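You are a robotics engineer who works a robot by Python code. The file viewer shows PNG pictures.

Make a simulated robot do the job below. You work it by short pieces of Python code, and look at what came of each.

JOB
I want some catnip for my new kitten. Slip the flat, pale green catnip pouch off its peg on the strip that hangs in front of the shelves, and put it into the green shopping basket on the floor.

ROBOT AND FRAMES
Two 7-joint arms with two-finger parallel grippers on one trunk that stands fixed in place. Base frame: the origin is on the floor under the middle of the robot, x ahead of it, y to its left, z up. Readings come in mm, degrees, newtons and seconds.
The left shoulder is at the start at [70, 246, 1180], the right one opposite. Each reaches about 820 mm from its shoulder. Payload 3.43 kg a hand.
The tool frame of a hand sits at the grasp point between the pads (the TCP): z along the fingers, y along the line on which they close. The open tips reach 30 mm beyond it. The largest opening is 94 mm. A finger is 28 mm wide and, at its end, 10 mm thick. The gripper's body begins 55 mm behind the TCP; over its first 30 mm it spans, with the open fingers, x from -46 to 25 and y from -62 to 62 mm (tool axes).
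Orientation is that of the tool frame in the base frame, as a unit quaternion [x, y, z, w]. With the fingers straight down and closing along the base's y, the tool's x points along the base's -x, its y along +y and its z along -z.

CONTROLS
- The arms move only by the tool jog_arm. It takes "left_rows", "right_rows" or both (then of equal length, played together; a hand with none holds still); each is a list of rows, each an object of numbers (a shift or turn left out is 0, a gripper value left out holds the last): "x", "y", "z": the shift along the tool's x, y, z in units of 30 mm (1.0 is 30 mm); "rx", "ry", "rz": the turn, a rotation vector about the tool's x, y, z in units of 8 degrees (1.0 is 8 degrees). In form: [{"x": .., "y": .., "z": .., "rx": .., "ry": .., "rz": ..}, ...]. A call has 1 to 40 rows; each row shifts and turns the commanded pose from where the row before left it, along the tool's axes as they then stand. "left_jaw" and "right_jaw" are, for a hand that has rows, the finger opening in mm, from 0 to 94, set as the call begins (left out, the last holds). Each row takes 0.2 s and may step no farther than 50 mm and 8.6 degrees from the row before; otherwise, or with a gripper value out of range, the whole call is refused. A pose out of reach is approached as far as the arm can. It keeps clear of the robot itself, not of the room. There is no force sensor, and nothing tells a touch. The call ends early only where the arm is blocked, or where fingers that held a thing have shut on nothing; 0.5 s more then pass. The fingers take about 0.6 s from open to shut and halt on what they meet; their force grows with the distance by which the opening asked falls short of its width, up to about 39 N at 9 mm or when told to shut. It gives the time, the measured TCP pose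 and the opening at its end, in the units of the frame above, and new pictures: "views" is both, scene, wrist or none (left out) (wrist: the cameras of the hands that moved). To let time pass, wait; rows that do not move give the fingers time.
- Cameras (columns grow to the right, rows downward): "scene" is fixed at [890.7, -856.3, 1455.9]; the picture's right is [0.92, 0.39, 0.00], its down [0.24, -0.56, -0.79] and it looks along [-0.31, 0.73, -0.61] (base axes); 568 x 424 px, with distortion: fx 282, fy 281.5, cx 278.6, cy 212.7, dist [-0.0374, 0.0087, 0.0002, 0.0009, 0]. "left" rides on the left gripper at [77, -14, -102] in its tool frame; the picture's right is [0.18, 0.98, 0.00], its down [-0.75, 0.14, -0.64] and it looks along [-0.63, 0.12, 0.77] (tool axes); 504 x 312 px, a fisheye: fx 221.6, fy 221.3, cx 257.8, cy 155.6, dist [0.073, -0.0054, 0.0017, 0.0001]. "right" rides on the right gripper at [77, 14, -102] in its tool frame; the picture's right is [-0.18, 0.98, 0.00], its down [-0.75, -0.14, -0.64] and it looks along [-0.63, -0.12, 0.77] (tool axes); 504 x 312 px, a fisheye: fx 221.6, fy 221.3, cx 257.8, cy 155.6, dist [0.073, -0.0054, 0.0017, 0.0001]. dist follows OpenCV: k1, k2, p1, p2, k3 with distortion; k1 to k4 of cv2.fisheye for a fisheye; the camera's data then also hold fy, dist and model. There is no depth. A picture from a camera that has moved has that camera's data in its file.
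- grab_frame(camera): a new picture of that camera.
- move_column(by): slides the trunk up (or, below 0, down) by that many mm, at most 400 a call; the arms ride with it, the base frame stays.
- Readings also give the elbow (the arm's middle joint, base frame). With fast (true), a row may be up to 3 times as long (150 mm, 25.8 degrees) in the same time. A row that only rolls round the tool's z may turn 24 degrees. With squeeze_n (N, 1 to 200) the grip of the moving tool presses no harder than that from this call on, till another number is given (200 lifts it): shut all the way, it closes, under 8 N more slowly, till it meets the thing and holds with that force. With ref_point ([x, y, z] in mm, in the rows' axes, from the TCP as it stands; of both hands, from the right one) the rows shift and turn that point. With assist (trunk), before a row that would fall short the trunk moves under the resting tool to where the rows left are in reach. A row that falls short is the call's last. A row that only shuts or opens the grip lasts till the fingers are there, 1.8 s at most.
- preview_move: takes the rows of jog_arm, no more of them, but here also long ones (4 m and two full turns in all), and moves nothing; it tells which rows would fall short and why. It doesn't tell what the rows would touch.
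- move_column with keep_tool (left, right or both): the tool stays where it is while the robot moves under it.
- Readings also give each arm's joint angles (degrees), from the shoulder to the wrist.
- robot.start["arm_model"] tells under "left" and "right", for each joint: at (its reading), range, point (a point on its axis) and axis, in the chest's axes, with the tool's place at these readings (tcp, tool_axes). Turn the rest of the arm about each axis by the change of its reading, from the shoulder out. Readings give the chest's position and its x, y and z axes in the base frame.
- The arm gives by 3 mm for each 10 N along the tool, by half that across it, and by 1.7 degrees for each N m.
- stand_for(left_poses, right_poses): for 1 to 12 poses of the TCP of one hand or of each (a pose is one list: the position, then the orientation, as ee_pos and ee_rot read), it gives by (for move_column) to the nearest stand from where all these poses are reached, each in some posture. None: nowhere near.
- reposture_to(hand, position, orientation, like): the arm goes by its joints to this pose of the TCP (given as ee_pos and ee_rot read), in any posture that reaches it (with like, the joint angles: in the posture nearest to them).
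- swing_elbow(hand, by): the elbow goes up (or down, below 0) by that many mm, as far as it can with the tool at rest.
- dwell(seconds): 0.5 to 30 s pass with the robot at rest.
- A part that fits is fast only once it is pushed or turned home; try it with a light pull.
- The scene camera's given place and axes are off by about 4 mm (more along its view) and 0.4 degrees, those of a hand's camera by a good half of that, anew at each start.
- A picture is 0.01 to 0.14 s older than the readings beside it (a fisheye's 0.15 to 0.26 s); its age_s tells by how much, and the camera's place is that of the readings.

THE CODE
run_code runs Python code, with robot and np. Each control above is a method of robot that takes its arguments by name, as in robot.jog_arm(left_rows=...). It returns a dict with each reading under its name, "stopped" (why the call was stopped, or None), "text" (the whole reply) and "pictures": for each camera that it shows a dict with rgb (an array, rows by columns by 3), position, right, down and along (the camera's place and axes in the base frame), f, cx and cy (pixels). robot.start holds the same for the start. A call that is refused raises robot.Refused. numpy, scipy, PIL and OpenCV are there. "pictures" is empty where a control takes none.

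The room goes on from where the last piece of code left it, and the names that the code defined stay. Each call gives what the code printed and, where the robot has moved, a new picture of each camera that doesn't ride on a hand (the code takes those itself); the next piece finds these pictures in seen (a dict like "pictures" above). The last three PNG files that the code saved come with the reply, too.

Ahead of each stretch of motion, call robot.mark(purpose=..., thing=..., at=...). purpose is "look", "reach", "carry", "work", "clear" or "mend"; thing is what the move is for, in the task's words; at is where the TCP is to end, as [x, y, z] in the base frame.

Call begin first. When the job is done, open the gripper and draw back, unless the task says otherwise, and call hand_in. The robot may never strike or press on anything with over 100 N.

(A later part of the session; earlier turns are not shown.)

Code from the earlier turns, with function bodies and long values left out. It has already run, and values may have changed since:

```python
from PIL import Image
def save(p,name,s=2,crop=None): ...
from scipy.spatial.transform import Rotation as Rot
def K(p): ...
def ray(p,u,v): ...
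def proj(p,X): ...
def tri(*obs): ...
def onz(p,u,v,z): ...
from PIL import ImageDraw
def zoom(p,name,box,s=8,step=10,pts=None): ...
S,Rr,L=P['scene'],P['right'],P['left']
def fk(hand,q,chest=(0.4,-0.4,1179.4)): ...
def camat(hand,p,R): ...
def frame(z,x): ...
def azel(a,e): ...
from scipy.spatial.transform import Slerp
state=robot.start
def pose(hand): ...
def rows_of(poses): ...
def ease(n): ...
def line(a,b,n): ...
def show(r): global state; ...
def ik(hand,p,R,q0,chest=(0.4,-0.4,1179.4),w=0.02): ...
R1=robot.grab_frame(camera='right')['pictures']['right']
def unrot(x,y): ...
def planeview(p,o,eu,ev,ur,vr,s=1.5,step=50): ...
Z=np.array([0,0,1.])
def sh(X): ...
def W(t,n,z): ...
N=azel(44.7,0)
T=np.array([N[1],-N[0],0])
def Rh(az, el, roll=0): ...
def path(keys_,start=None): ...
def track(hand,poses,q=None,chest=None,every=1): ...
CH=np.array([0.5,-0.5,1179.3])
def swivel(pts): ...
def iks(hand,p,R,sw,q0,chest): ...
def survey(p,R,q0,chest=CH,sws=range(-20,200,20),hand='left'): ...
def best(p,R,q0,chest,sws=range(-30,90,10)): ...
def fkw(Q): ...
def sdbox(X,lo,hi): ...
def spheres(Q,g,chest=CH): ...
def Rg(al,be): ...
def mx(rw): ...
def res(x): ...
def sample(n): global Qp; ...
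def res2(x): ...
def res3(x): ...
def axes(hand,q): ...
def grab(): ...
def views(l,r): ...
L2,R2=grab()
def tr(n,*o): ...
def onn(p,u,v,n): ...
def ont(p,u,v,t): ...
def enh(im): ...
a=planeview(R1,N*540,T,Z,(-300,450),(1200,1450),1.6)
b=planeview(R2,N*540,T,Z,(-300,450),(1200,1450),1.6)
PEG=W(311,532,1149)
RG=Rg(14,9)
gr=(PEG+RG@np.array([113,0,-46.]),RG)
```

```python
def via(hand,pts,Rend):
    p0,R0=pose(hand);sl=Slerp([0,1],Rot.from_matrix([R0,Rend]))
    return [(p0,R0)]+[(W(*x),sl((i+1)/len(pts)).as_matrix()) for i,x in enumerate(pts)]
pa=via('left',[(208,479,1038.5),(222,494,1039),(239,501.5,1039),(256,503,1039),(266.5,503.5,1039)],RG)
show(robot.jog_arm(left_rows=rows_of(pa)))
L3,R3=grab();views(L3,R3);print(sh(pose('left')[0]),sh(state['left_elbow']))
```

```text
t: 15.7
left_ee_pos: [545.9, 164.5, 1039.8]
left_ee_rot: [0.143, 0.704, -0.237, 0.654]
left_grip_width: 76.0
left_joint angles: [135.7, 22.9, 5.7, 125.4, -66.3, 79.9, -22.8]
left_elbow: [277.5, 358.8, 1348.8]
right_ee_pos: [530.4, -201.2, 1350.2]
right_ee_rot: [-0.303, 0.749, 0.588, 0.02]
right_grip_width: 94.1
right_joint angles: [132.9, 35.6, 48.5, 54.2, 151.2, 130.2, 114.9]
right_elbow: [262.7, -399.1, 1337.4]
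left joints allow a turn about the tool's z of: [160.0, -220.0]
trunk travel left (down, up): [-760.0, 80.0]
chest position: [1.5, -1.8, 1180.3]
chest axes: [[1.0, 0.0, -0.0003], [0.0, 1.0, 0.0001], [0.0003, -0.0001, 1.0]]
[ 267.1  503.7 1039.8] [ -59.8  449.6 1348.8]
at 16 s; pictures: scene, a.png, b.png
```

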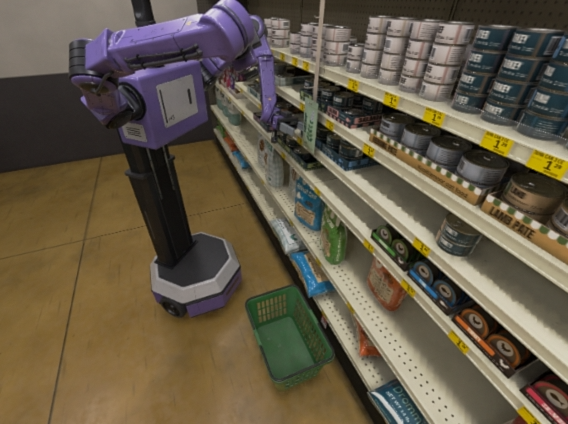

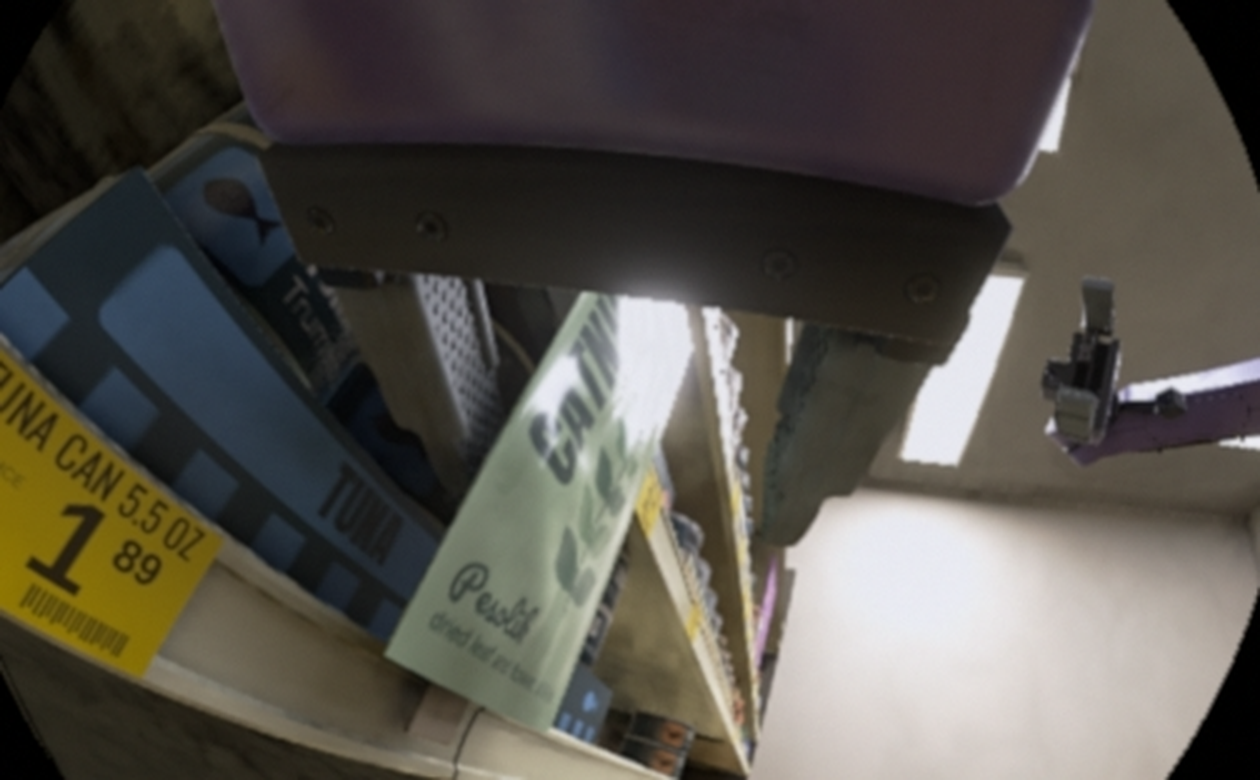

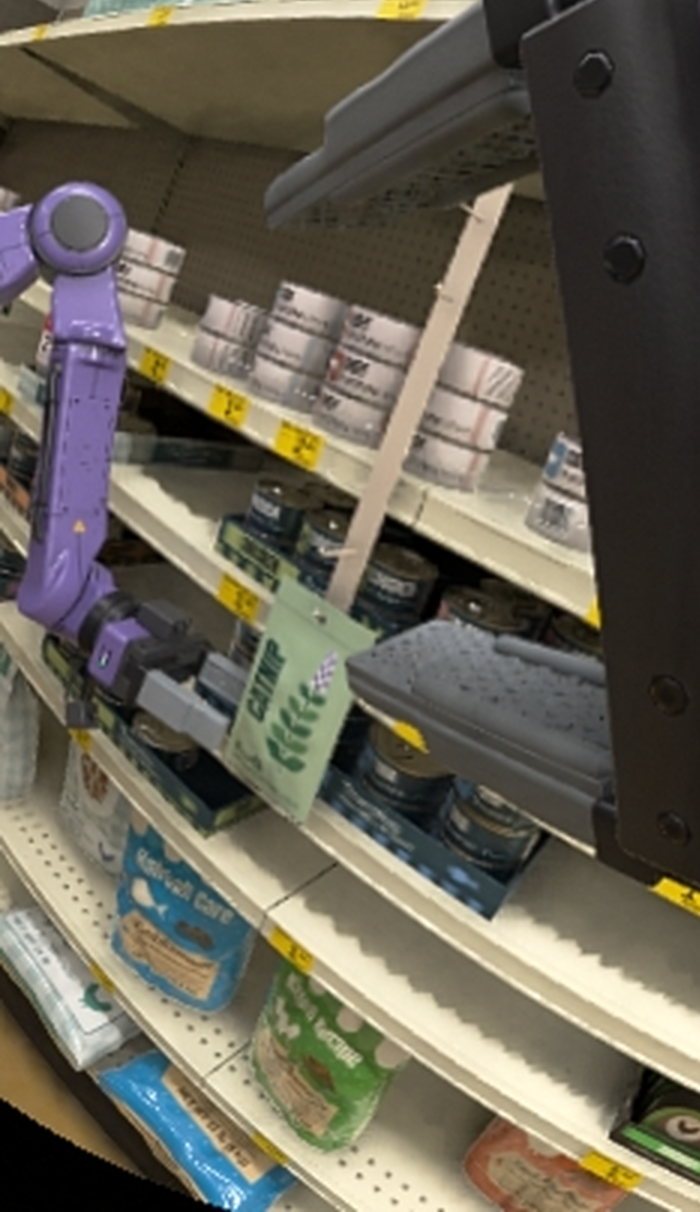

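```python
def u180(x,y): return 503.5-x/2.5,311.5-y/2.5
X=tr('BL',(L2,338,42.7),(L3,*u180(385,655)));tr('BR',(L2,293.5,22),(L3,*u180(546,733)))
assert abs(sh(X)[1]-532)<6 and abs(sh(X)[0]-263)<9
show(robot.jog_arm(left_rows=[{}],left_jaw=0,squeeze_n=7))
L4,R4=grab();views(L4,R4);print(sh(pose('left')[0]),sh(state['left_elbow']))
zoom(R4,'c.png',(110,45,240,135),9,10)
```

```text
BL [342.2 589.5 974.6] [0.1, 0.1]
BR [264.7 490.6 970.8] [0.1, 0.1]
Traceback (most recent call last):
  File "code23", line 3, in <module>
    assert abs(sh(X)[1]-532)<6 and abs(sh(X)[0]-263)<9
           ^^^^^^^^^^^^^^^^^^^^^^^^^^^^^^^^^^^^^^^^^^^
AssertionError
at 16 s; pictures: none, as the robot has not moved
```

```python
X=tr('BL',(R3,151,74.5),(L3,*u180(385,655)),(Rr,447,33.5));print(ont(L3,*u180(385,655),262),ont(L3,*u180(500,430),262))
assert abs(sh(X)[1]-532)<6 and abs(sh(X)[0]-263)<9
show(robot.jog_arm(left_rows=[{}],left_jaw=0,squeeze_n=7))
L4,R4=grab();views(L4,R4);print(sh(pose('left')[0]),sh(state['left_elbow']))
zoom(R4,'c.png',(110,45,240,135),9,10)
```

```text
BL [264.5 527.3 971.2] [3.6, 0.9, 3.1]
[262.  525.4 972. ] [ 262.   526.3 1026.5]
t: 20.5
left_ee_pos: [545.5, 164.9, 1040.3]
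left_ee_rot: [0.143, 0.705, -0.239, 0.652]
left_grip_width: 6.1
left_joint angles: [135.9, 22.9, 5.6, 125.6, -66.2, 79.7, -22.5]
left_elbow: [279.9, 355.9, 1351.5]
right_ee_pos: [530.3, -201.1, 1350.2]
right_ee_rot: [-0.303, 0.749, 0.588, 0.02]
right_grip_width: 94.1
right_joint angles: [132.9, 35.6, 48.5, 54.2, 151.2, 130.2, 114.9]
right_elbow: [262.7, -399.1, 1337.4]
left joints allow a turn about the tool's z of: [160.0, -220.0]
trunk travel left (down, up): [-760.0, 80.0]
chest position: [1.4, -1.7, 1180.3]
chest axes: [[1.0, 0.0, -0.0002], [0.0, 1.0, 0.0001], [0.0002, -0.0001, 1.0]]
[ 266.5  503.7 1040.3] [ -56.1  449.3 1351.5]
at 21 s; pictures: scene, a.png, b.png, c.png
```

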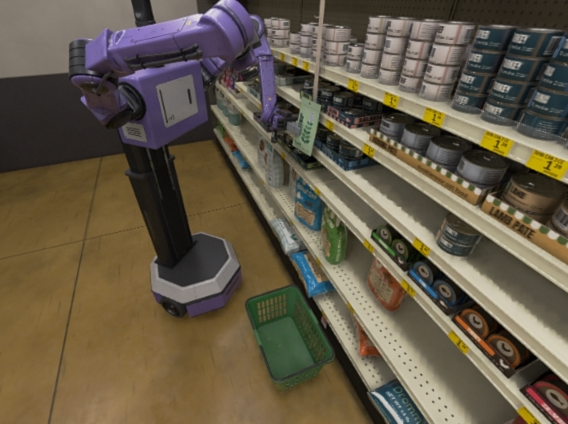

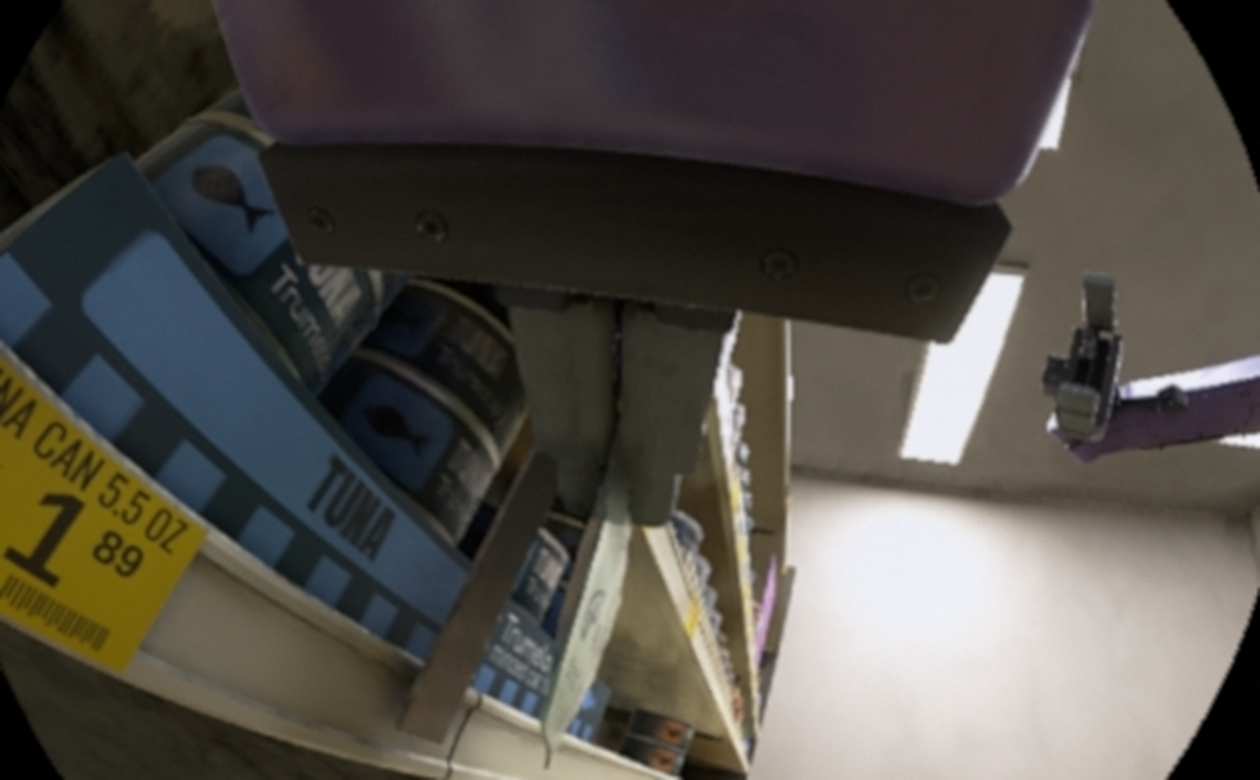

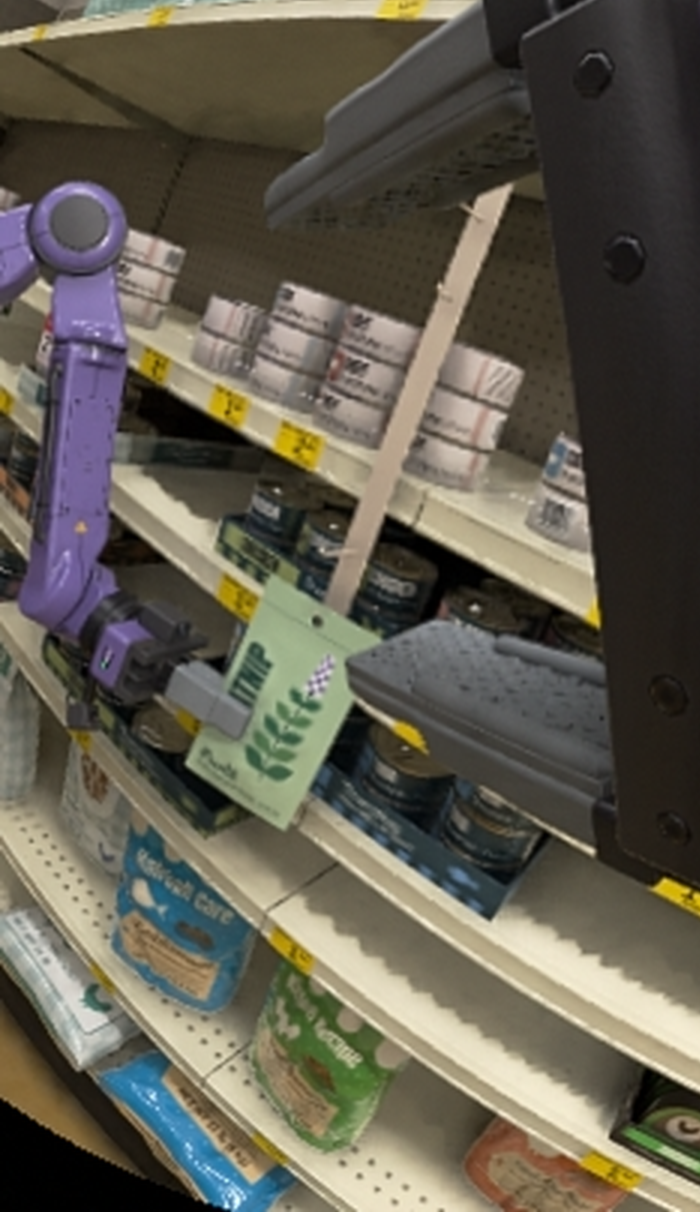

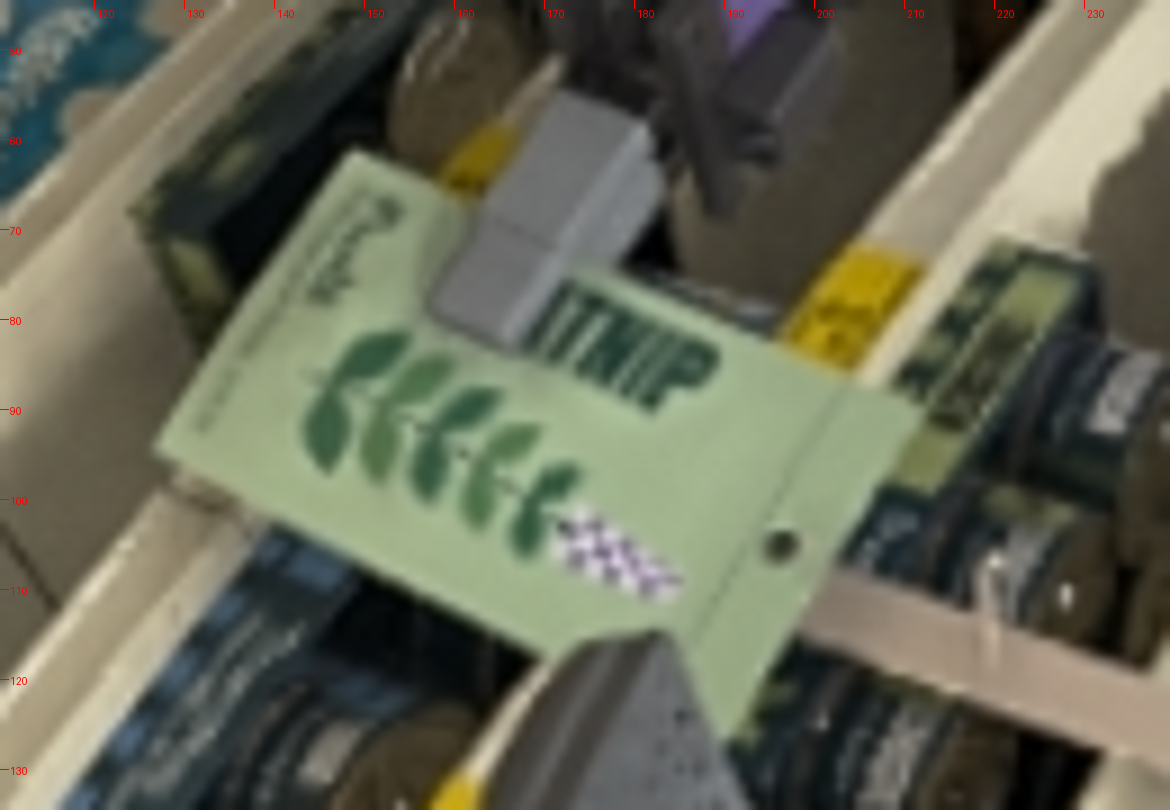

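```python
def avg(cam,n=6):
    ps=[robot.grab_frame(camera=cam)['pictures'][cam] for _ in range(n)];p=dict(ps[0]);p['rgb']=np.mean([q['rgb'] for q in ps],0).astype(np.uint8);return p
R4=avg('right');S4=avg('scene')
def cr(p,box,s):
    zoom(p,'/tmp/t.png',box,s,5);return np.array(Image.open('/tmp/t.png'))
a=np.hstack([cr(R3,(185,92,215,122),20),cr(R4,(185,92,215,122),20)]);b=np.hstack([cr(S,(295,88,325,118),20),cr(S4,(295,88,325,118),20)])
Image.fromarray(np.vstack([a,b])).save('a.png')
print(ont(R3,196.5,106,312),ont(R4,196.2,105.1,312))
```

```text
[ 312.   530.  1140.6] [ 312.   526.3 1140.6]
at 25 s; pictures: t.png, a.png
```

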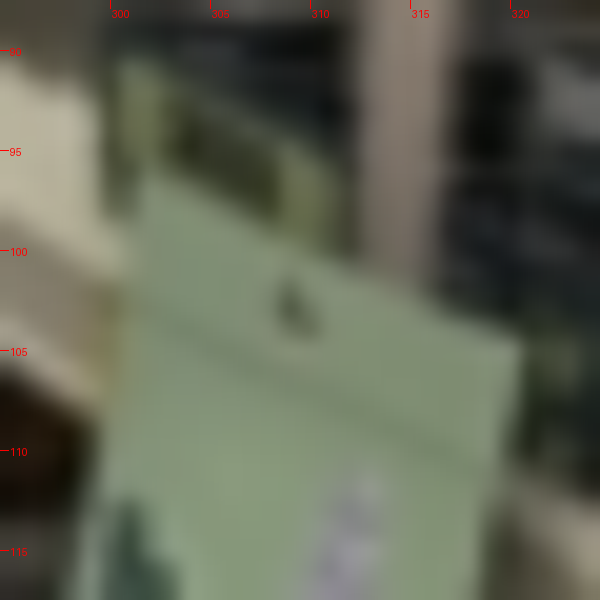

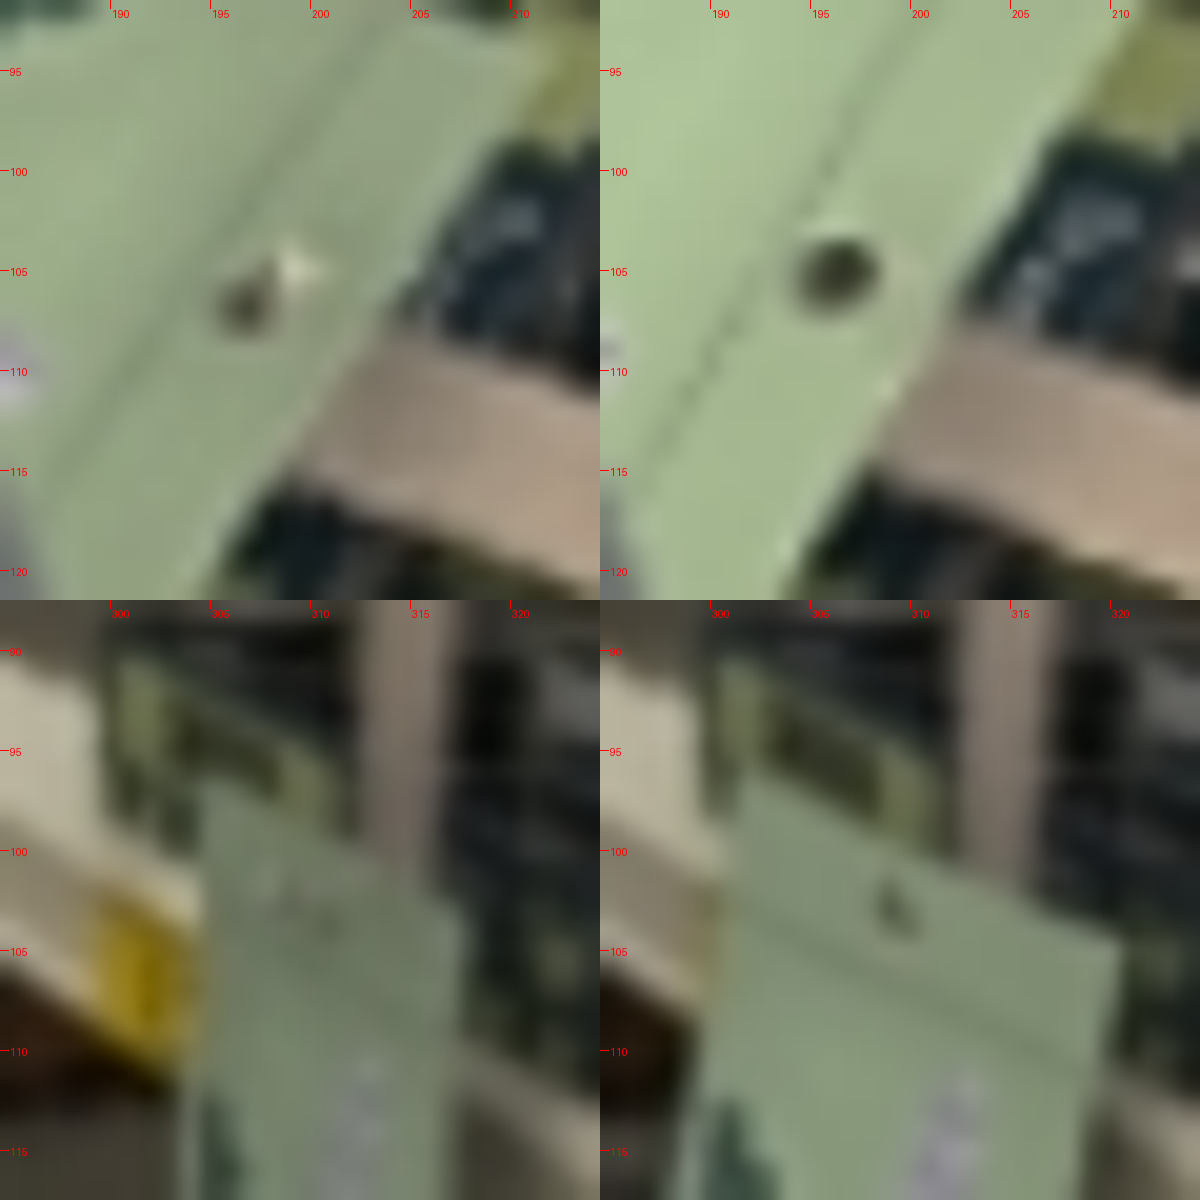

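```python
p0=sh(pose('left')[0])
pa=via('left',[p0+d for d in np.array([(0,-1,2.8),(0,-4,5.5),(0,-8,7.8),(0,-14,9),(0,-24,9.5),(0,-38,9.5)])],pose('left')[1])
robot.mark(purpose='work',thing='catnip pouch, off its peg',at=pa[-1][0].round().tolist())
show(robot.jog_arm(left_rows=rows_of(pa),left_jaw=0,squeeze_n=15))
L5,R5=grab();views(L5,R5);print(sh(pose('left')[0]),sh(state['left_elbow']))
zoom(R5,'c.png',(110,35,240,135),9,10)
```

```text
t: 26.8
left_ee_pos: [518.0, 139.6, 1046.7]
left_ee_rot: [0.142, 0.706, -0.238, 0.652]
left_grip_width: 5.6
left_joint angles: [138.0, 21.5, 8.3, 131.7, -62.0, 82.3, -28.0]
left_elbow: [272.8, 347.2, 1360.5]
right_ee_pos: [530.3, -201.1, 1350.2]
right_ee_rot: [-0.303, 0.749, 0.588, 0.02]
right_grip_width: 94.1
right_joint angles: [132.9, 35.6, 48.5, 54.2, 151.2, 130.2, 114.9]
right_elbow: [262.7, -399.1, 1337.4]
left joints allow a turn about the tool's z of: [130.0, -230.0]
trunk travel left (down, up): [-760.0, 80.0]
chest position: [1.5, -1.7, 1180.3]
chest axes: [[1.0, 0.0, -0.0002], [0.0, 1.0, 0.0001], [0.0002, -0.0001, 1.0]]
[ 265.1  466.4 1046.7] [ -54.9  438.1 1360.5]
at 27 s; pictures: scene, a.png, b.png, c.png
```

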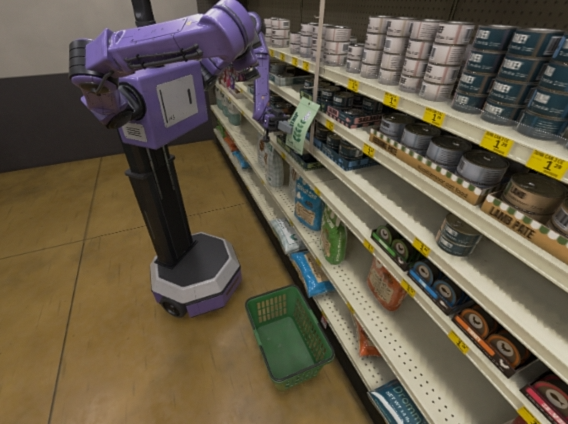

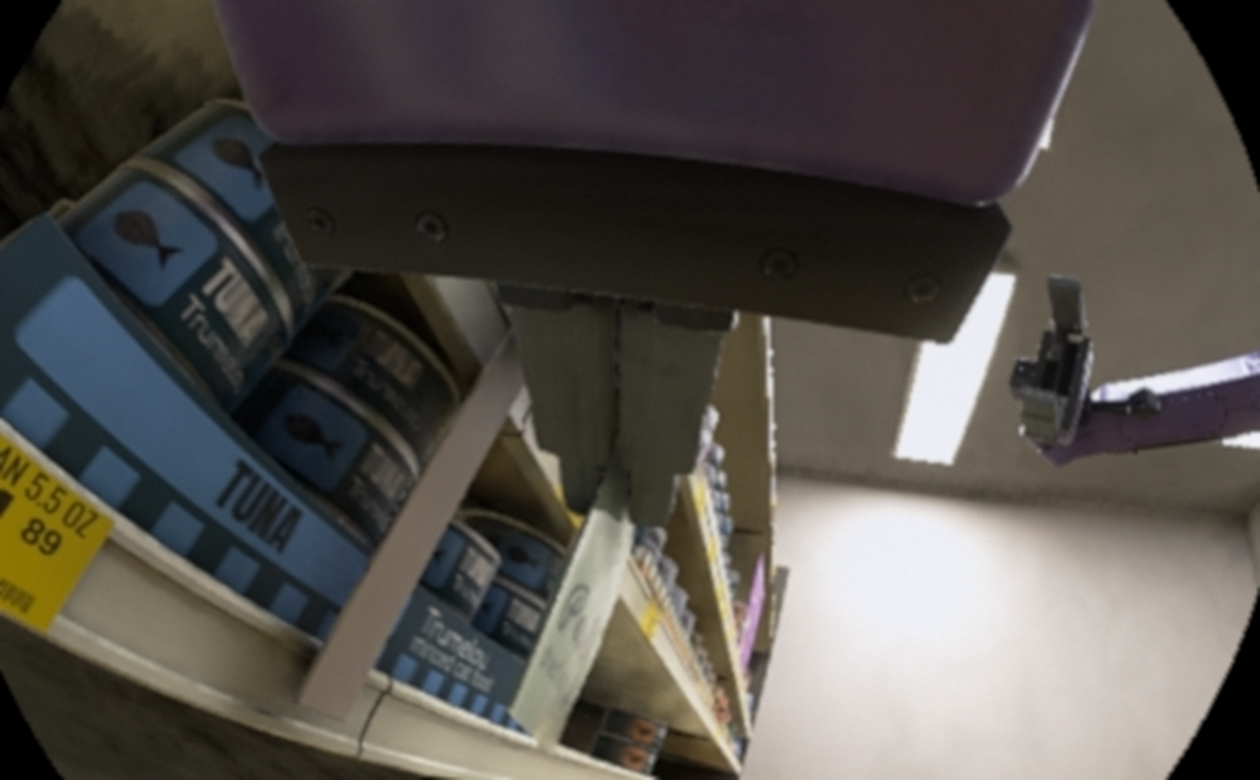

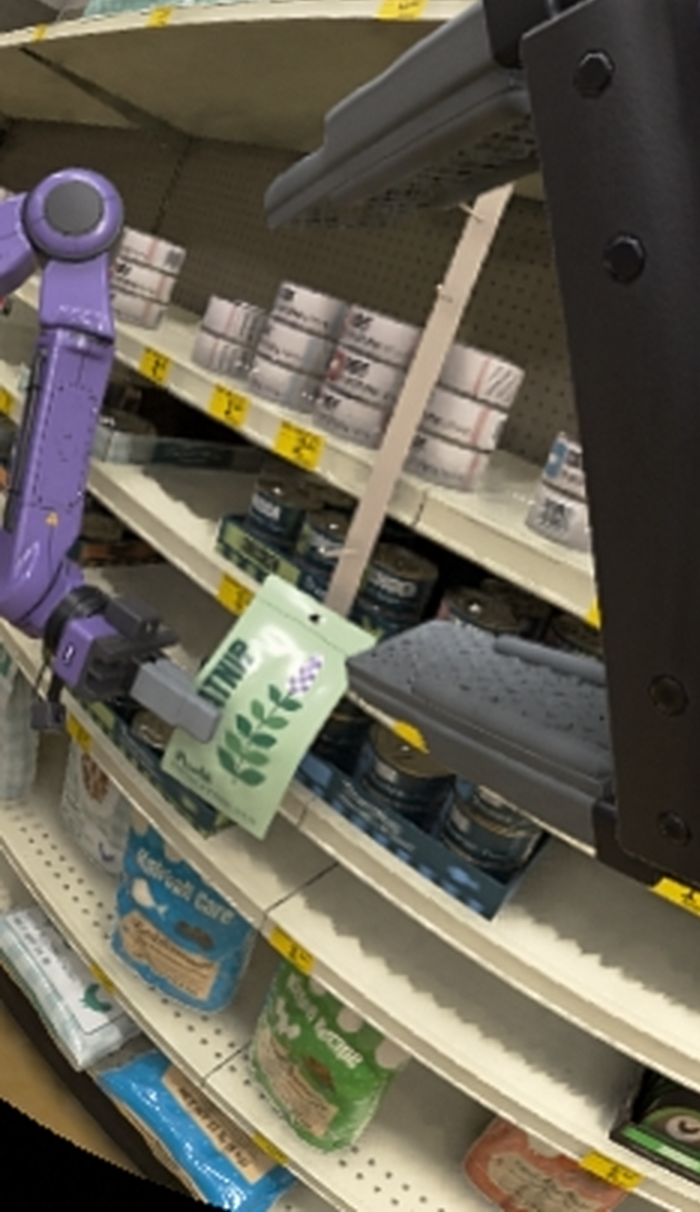

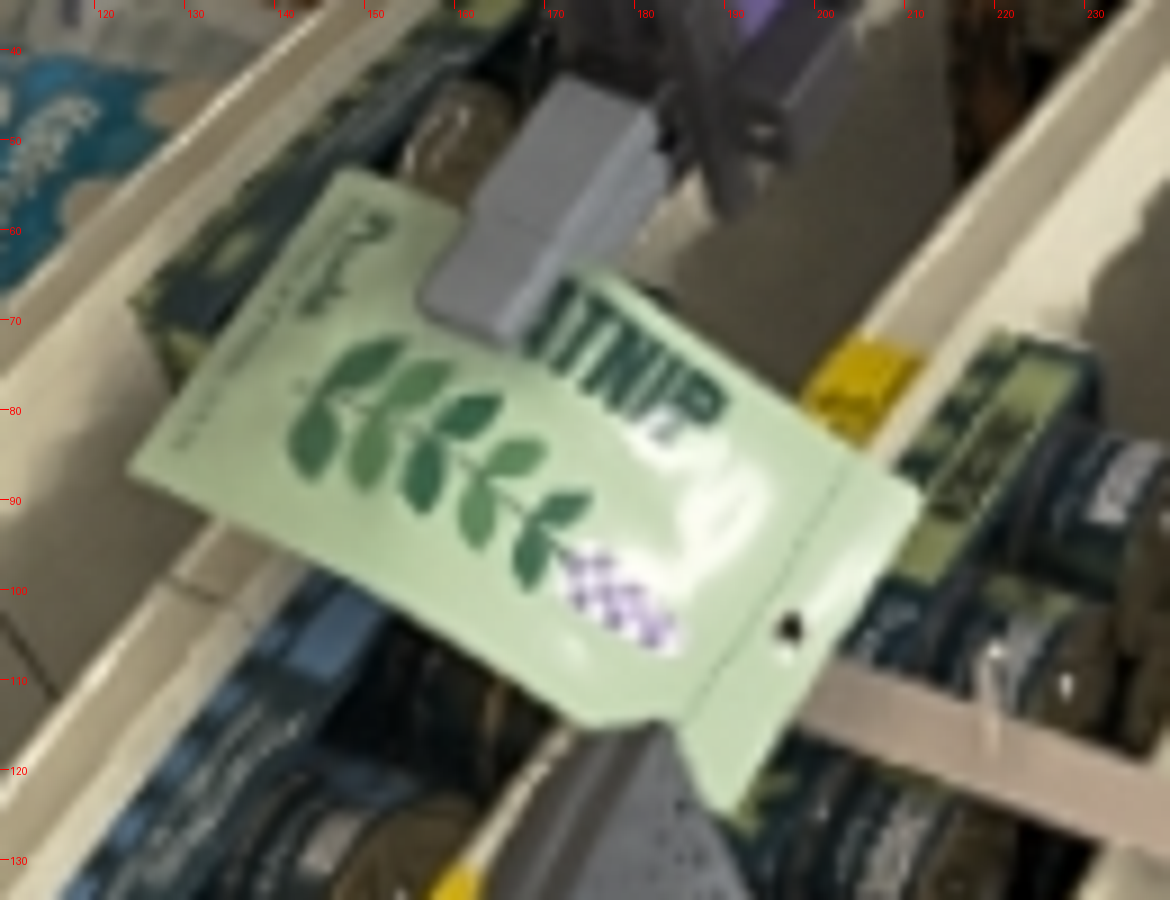

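```python
R5=avg('right',3);S5=avg('scene',3)
def cr(p,box,s):
    im=Image.fromarray(p['rgb']).crop(box); im=im.resize((im.width*s,im.height*s),Image.BICUBIC);d=ImageDraw.Draw(im)
    for u in range((box[0]//5+1)*5,box[2],5): x=(u-box[0]+.5)*s; d.line([x,0,x,8],fill='red'); d.text((x+2,8),str(u),fill='red')
    for v in range((box[1]//5+1)*5,box[3],5): y=(v-box[1]+.5)*s; d.line([0,y,8,y],fill='red'); d.text((10,y-4),str(v),fill='red')
    return np.array(im)
a=np.hstack([cr(R3,(185,92,215,122),20),cr(R5,(185,92,215,122),20)]);b=np.hstack([cr(S5,(265,85,340,160),8),cr(S5,(295,88,325,118),20)])
Image.fromarray(np.vstack([a,b])).save('a.png')
print(ont(R3,199.2,104.8,312),ont(R5,197.2,104,312))
```

```text
[ 312.   521.4 1149.3] [ 312.   520.7 1144.2]
at 31 s; pictures: a.png
```

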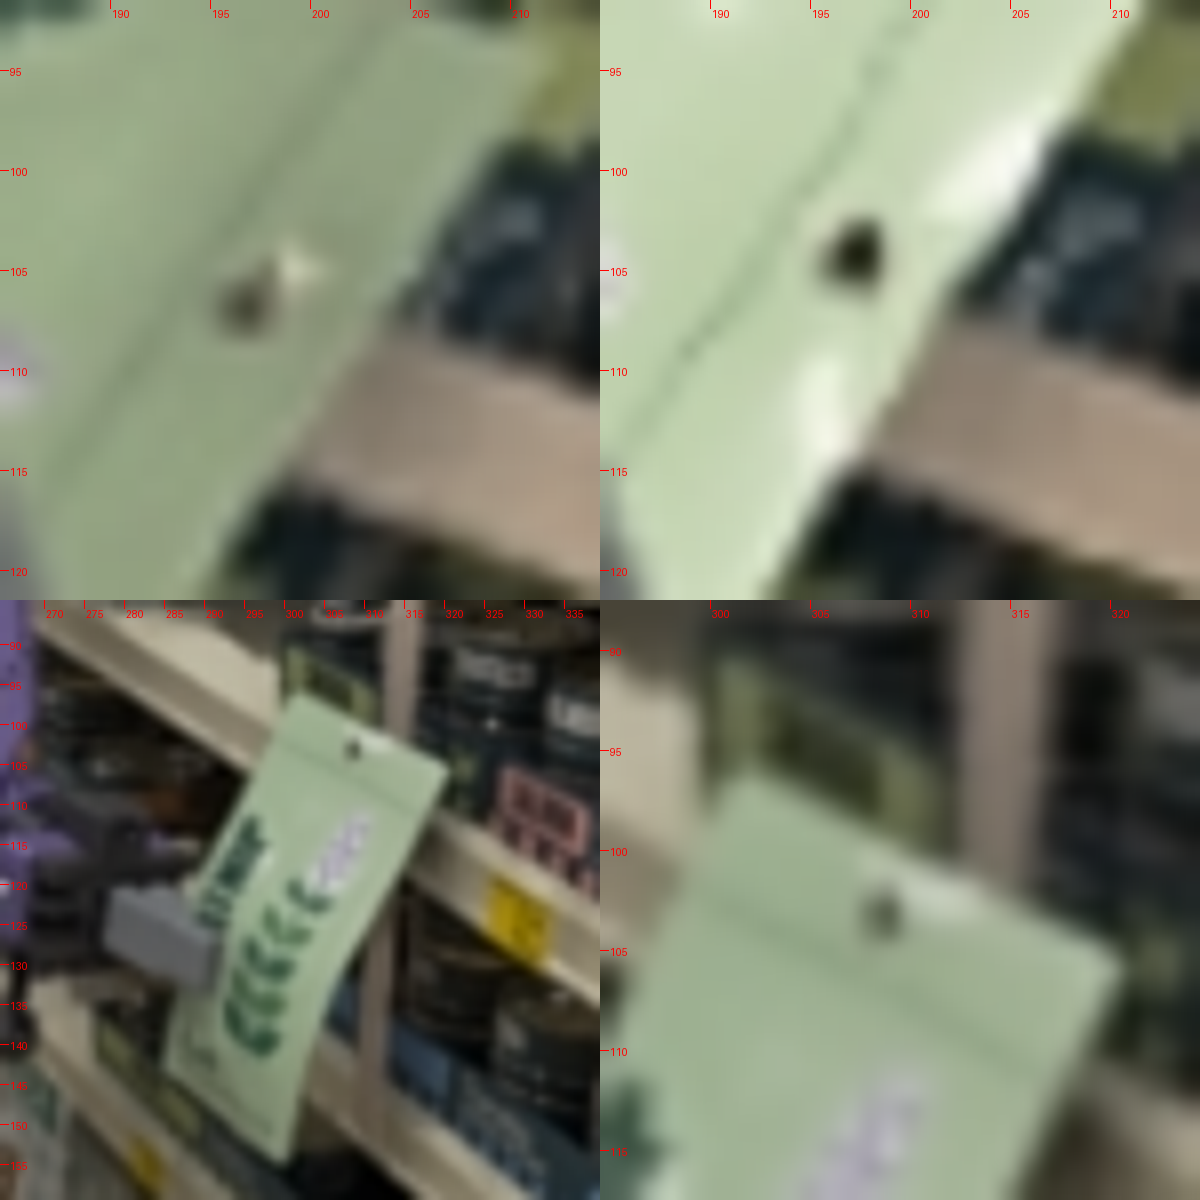

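```python
p0=sh(pose('left')[0])
pa=via('left',[p0+d for d in np.array([(0,0,3),(0,0,7),(0,0,11),(0,-1,14)])],pose('left')[1])
robot.mark(purpose='work',thing='catnip pouch, off its peg',at=pa[-1][0].round().tolist())
show(robot.jog_arm(left_rows=rows_of(pa)))
L6,R6=grab();views(L6,R6);print(sh(pose('left')[0]),sh(state['left_elbow']))
S6=avg('scene',1)
Image.fromarray(np.hstack([cr(R6,(120,35,230,135),7),cr(S6,(255,70,340,170),7)])).save('c.png')
```

```text
t: 32.0
left_ee_pos: [518.1, 138.1, 1063.3]
left_ee_rot: [0.143, 0.705, -0.237, 0.652]
left_grip_width: 5.7
left_joint angles: [141.1, 21.3, 8.3, 132.9, -60.4, 80.3, -26.5]
left_elbow: [260.8, 347.3, 1373.3]
right_ee_pos: [530.1, -201.1, 1350.2]
right_ee_rot: [-0.303, 0.749, 0.588, 0.02]
right_grip_width: 94.1
right_joint angles: [132.9, 35.6, 48.5, 54.2, 151.2, 130.2, 114.9]
right_elbow: [262.7, -399.1, 1337.4]
left joints allow a turn about the tool's z of: [120.0, -230.0]
trunk travel left (down, up): [-760.0, 80.0]
chest position: [1.3, -1.7, 1180.3]
chest axes: [[1.0, 0.0, -0.0001], [0.0, 1.0, 0.0001], [0.0001, -0.0001, 1.0]]
[ 266.3  465.4 1063.3] [ -63.4  429.7 1373.3]
at 33 s; pictures: scene, a.png, b.png, c.png
```

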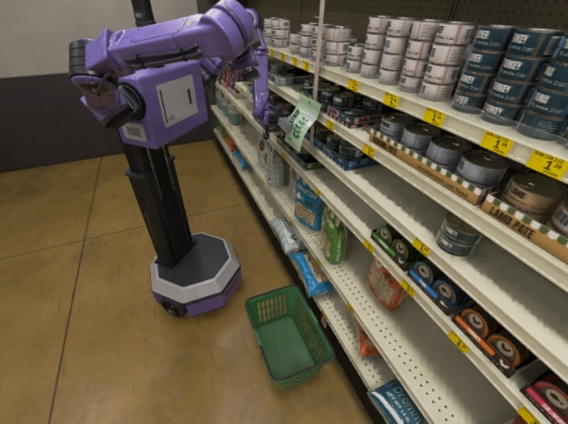

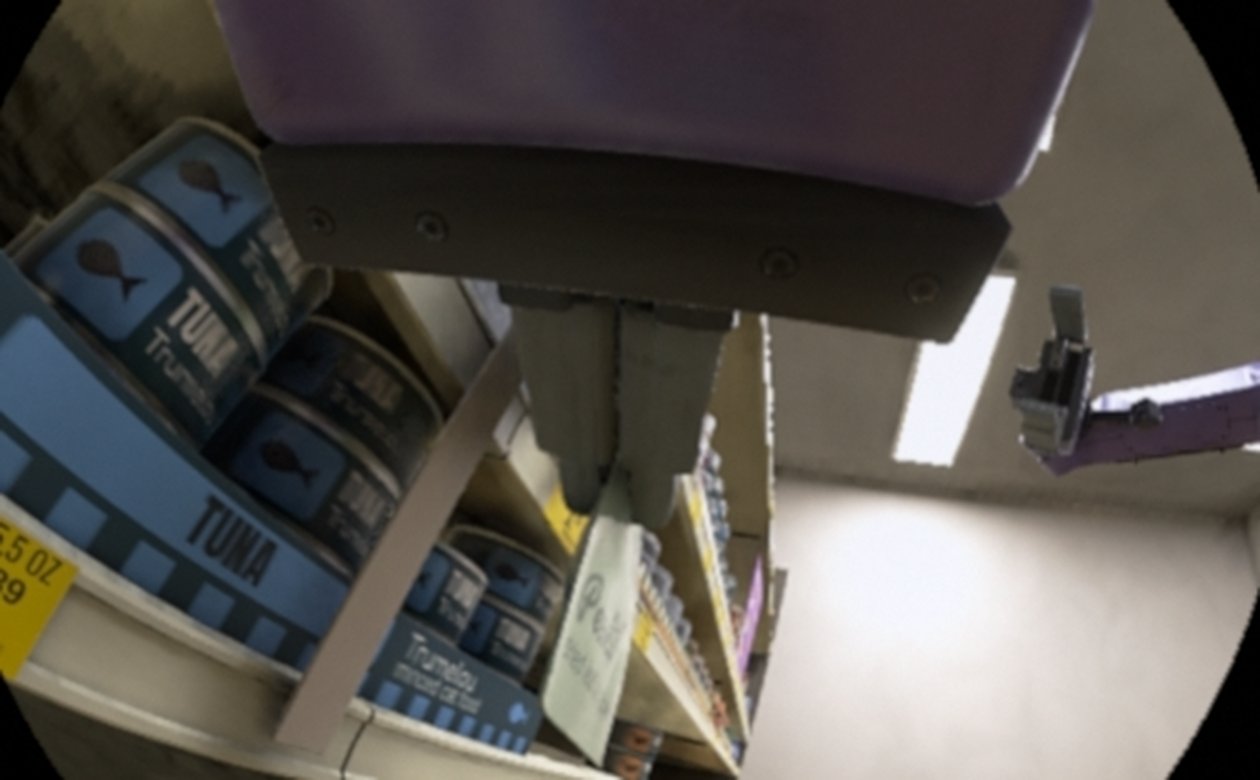

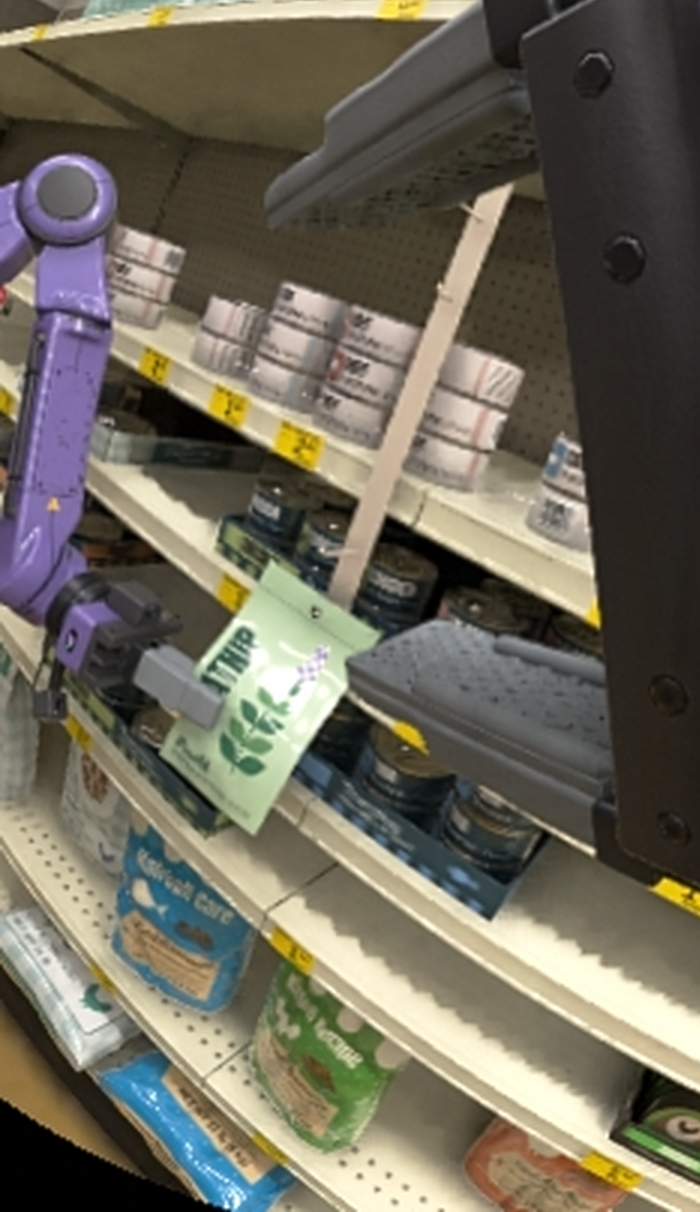

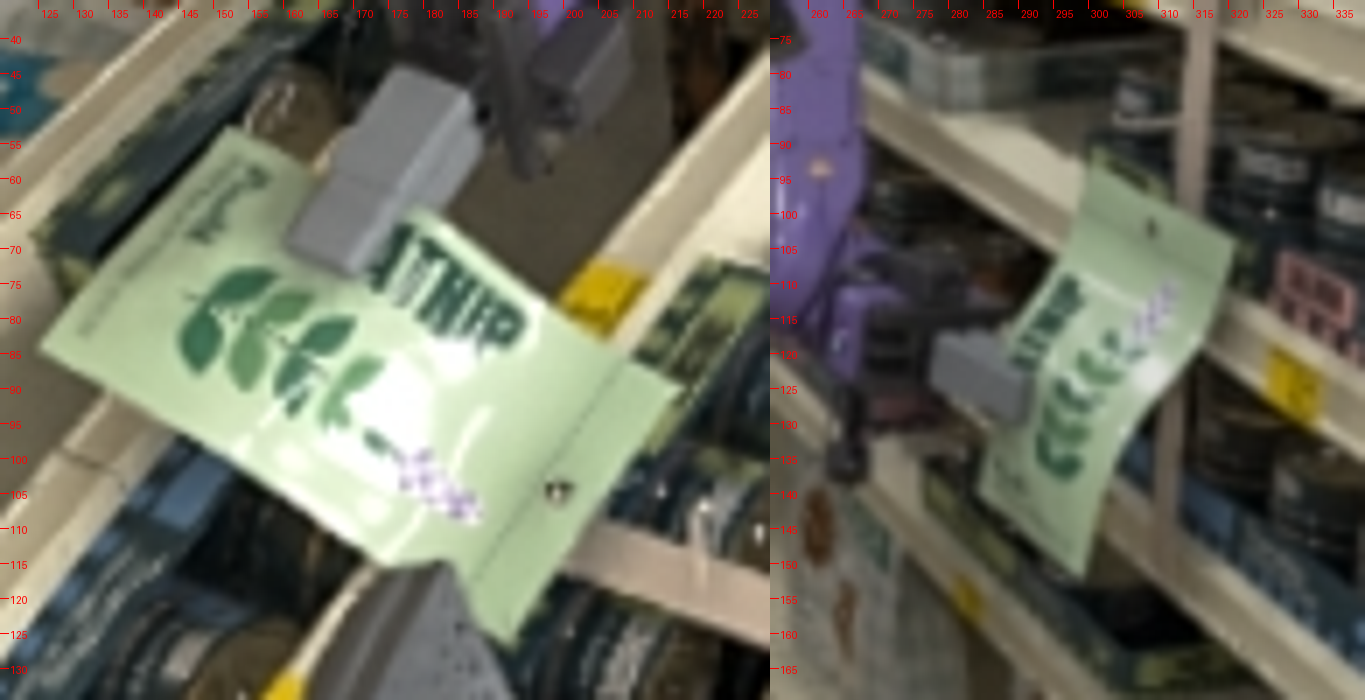

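```python
p0=sh(pose('left')[0])
pa=via('left',[p0+d for d in np.array([(0,-5,2),(0,-13,7),(0,-22,15),(0,-30,25),(0,-37,36),(0,-42,46)])],pose('left')[1])
robot.mark(purpose='work',thing='catnip pouch, off its peg',at=pa[-1][0].round().tolist())
pv=robot.preview_move(left_rows=rows_of(pa))['text'];print(pv);track('left',pa,every=3)
if pv.startswith('every'):
    show(robot.jog_arm(left_rows=rows_of(pa)))
    L7,R7=grab();views(L7,R7);print(sh(pose('left')[0]),sh(state['left_elbow']))
    S7=avg('scene',1)
    Image.fromarray(np.hstack([cr(R7,(120,35,230,135),7),cr(S7,(255,70,340,170),7)])).save('c.png')
```

```text
every row is in reach
0 [ 266.  465. 1063.] [141.  22.   8. 133. -61.  80. -26.] 0.0 elb [ -62.  431. 1374.] wr [  82.  420. 1070.]
3 [ 266.  443. 1078.] [145.  21.  10. 137. -57.  80. -28.] 0.0 elb [ -65.  420. 1386.] wr [  82.  398. 1085.]
6 [ 266.  423. 1109.] [152.  20.  12. 141. -50.  77. -27.] 0.0 elb [ -81.  397. 1409.] wr [  82.  378. 1116.]
t: 35.0
left_ee_pos: [488.3, 109.0, 1108.0]
left_ee_rot: [0.143, 0.705, -0.237, 0.652]
left_grip_width: 5.7
left_joint angles: [151.8, 19.6, 12.6, 141.3, -50.3, 77.1, -27.4]
left_elbow: [226.4, 335.6, 1410.8]
right_ee_pos: [529.9, -201.2, 1350.3]
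right_ee_rot: [-0.304, 0.749, 0.588, 0.02]
right_grip_width: 94.1
right_joint angles: [132.9, 35.6, 48.5, 54.1, 151.2, 130.3, 114.8]
right_elbow: [262.7, -399.1, 1337.4]
left joints allow a turn about the tool's z of: [90.0, -250.0]
trunk travel left (down, up): [-760.0, 80.0]
chest position: [1.1, -1.8, 1180.3]
chest axes: [[1.0, 0.0, 0.0001], [0.0, 1.0, 0.0002], [-0.0001, -0.0002, 1.0]]
[ 266.   423.8 1108. ] [ -79.3  397.  1410.8]
at 36 s; pictures: scene, a.png, b.png, c.png
```

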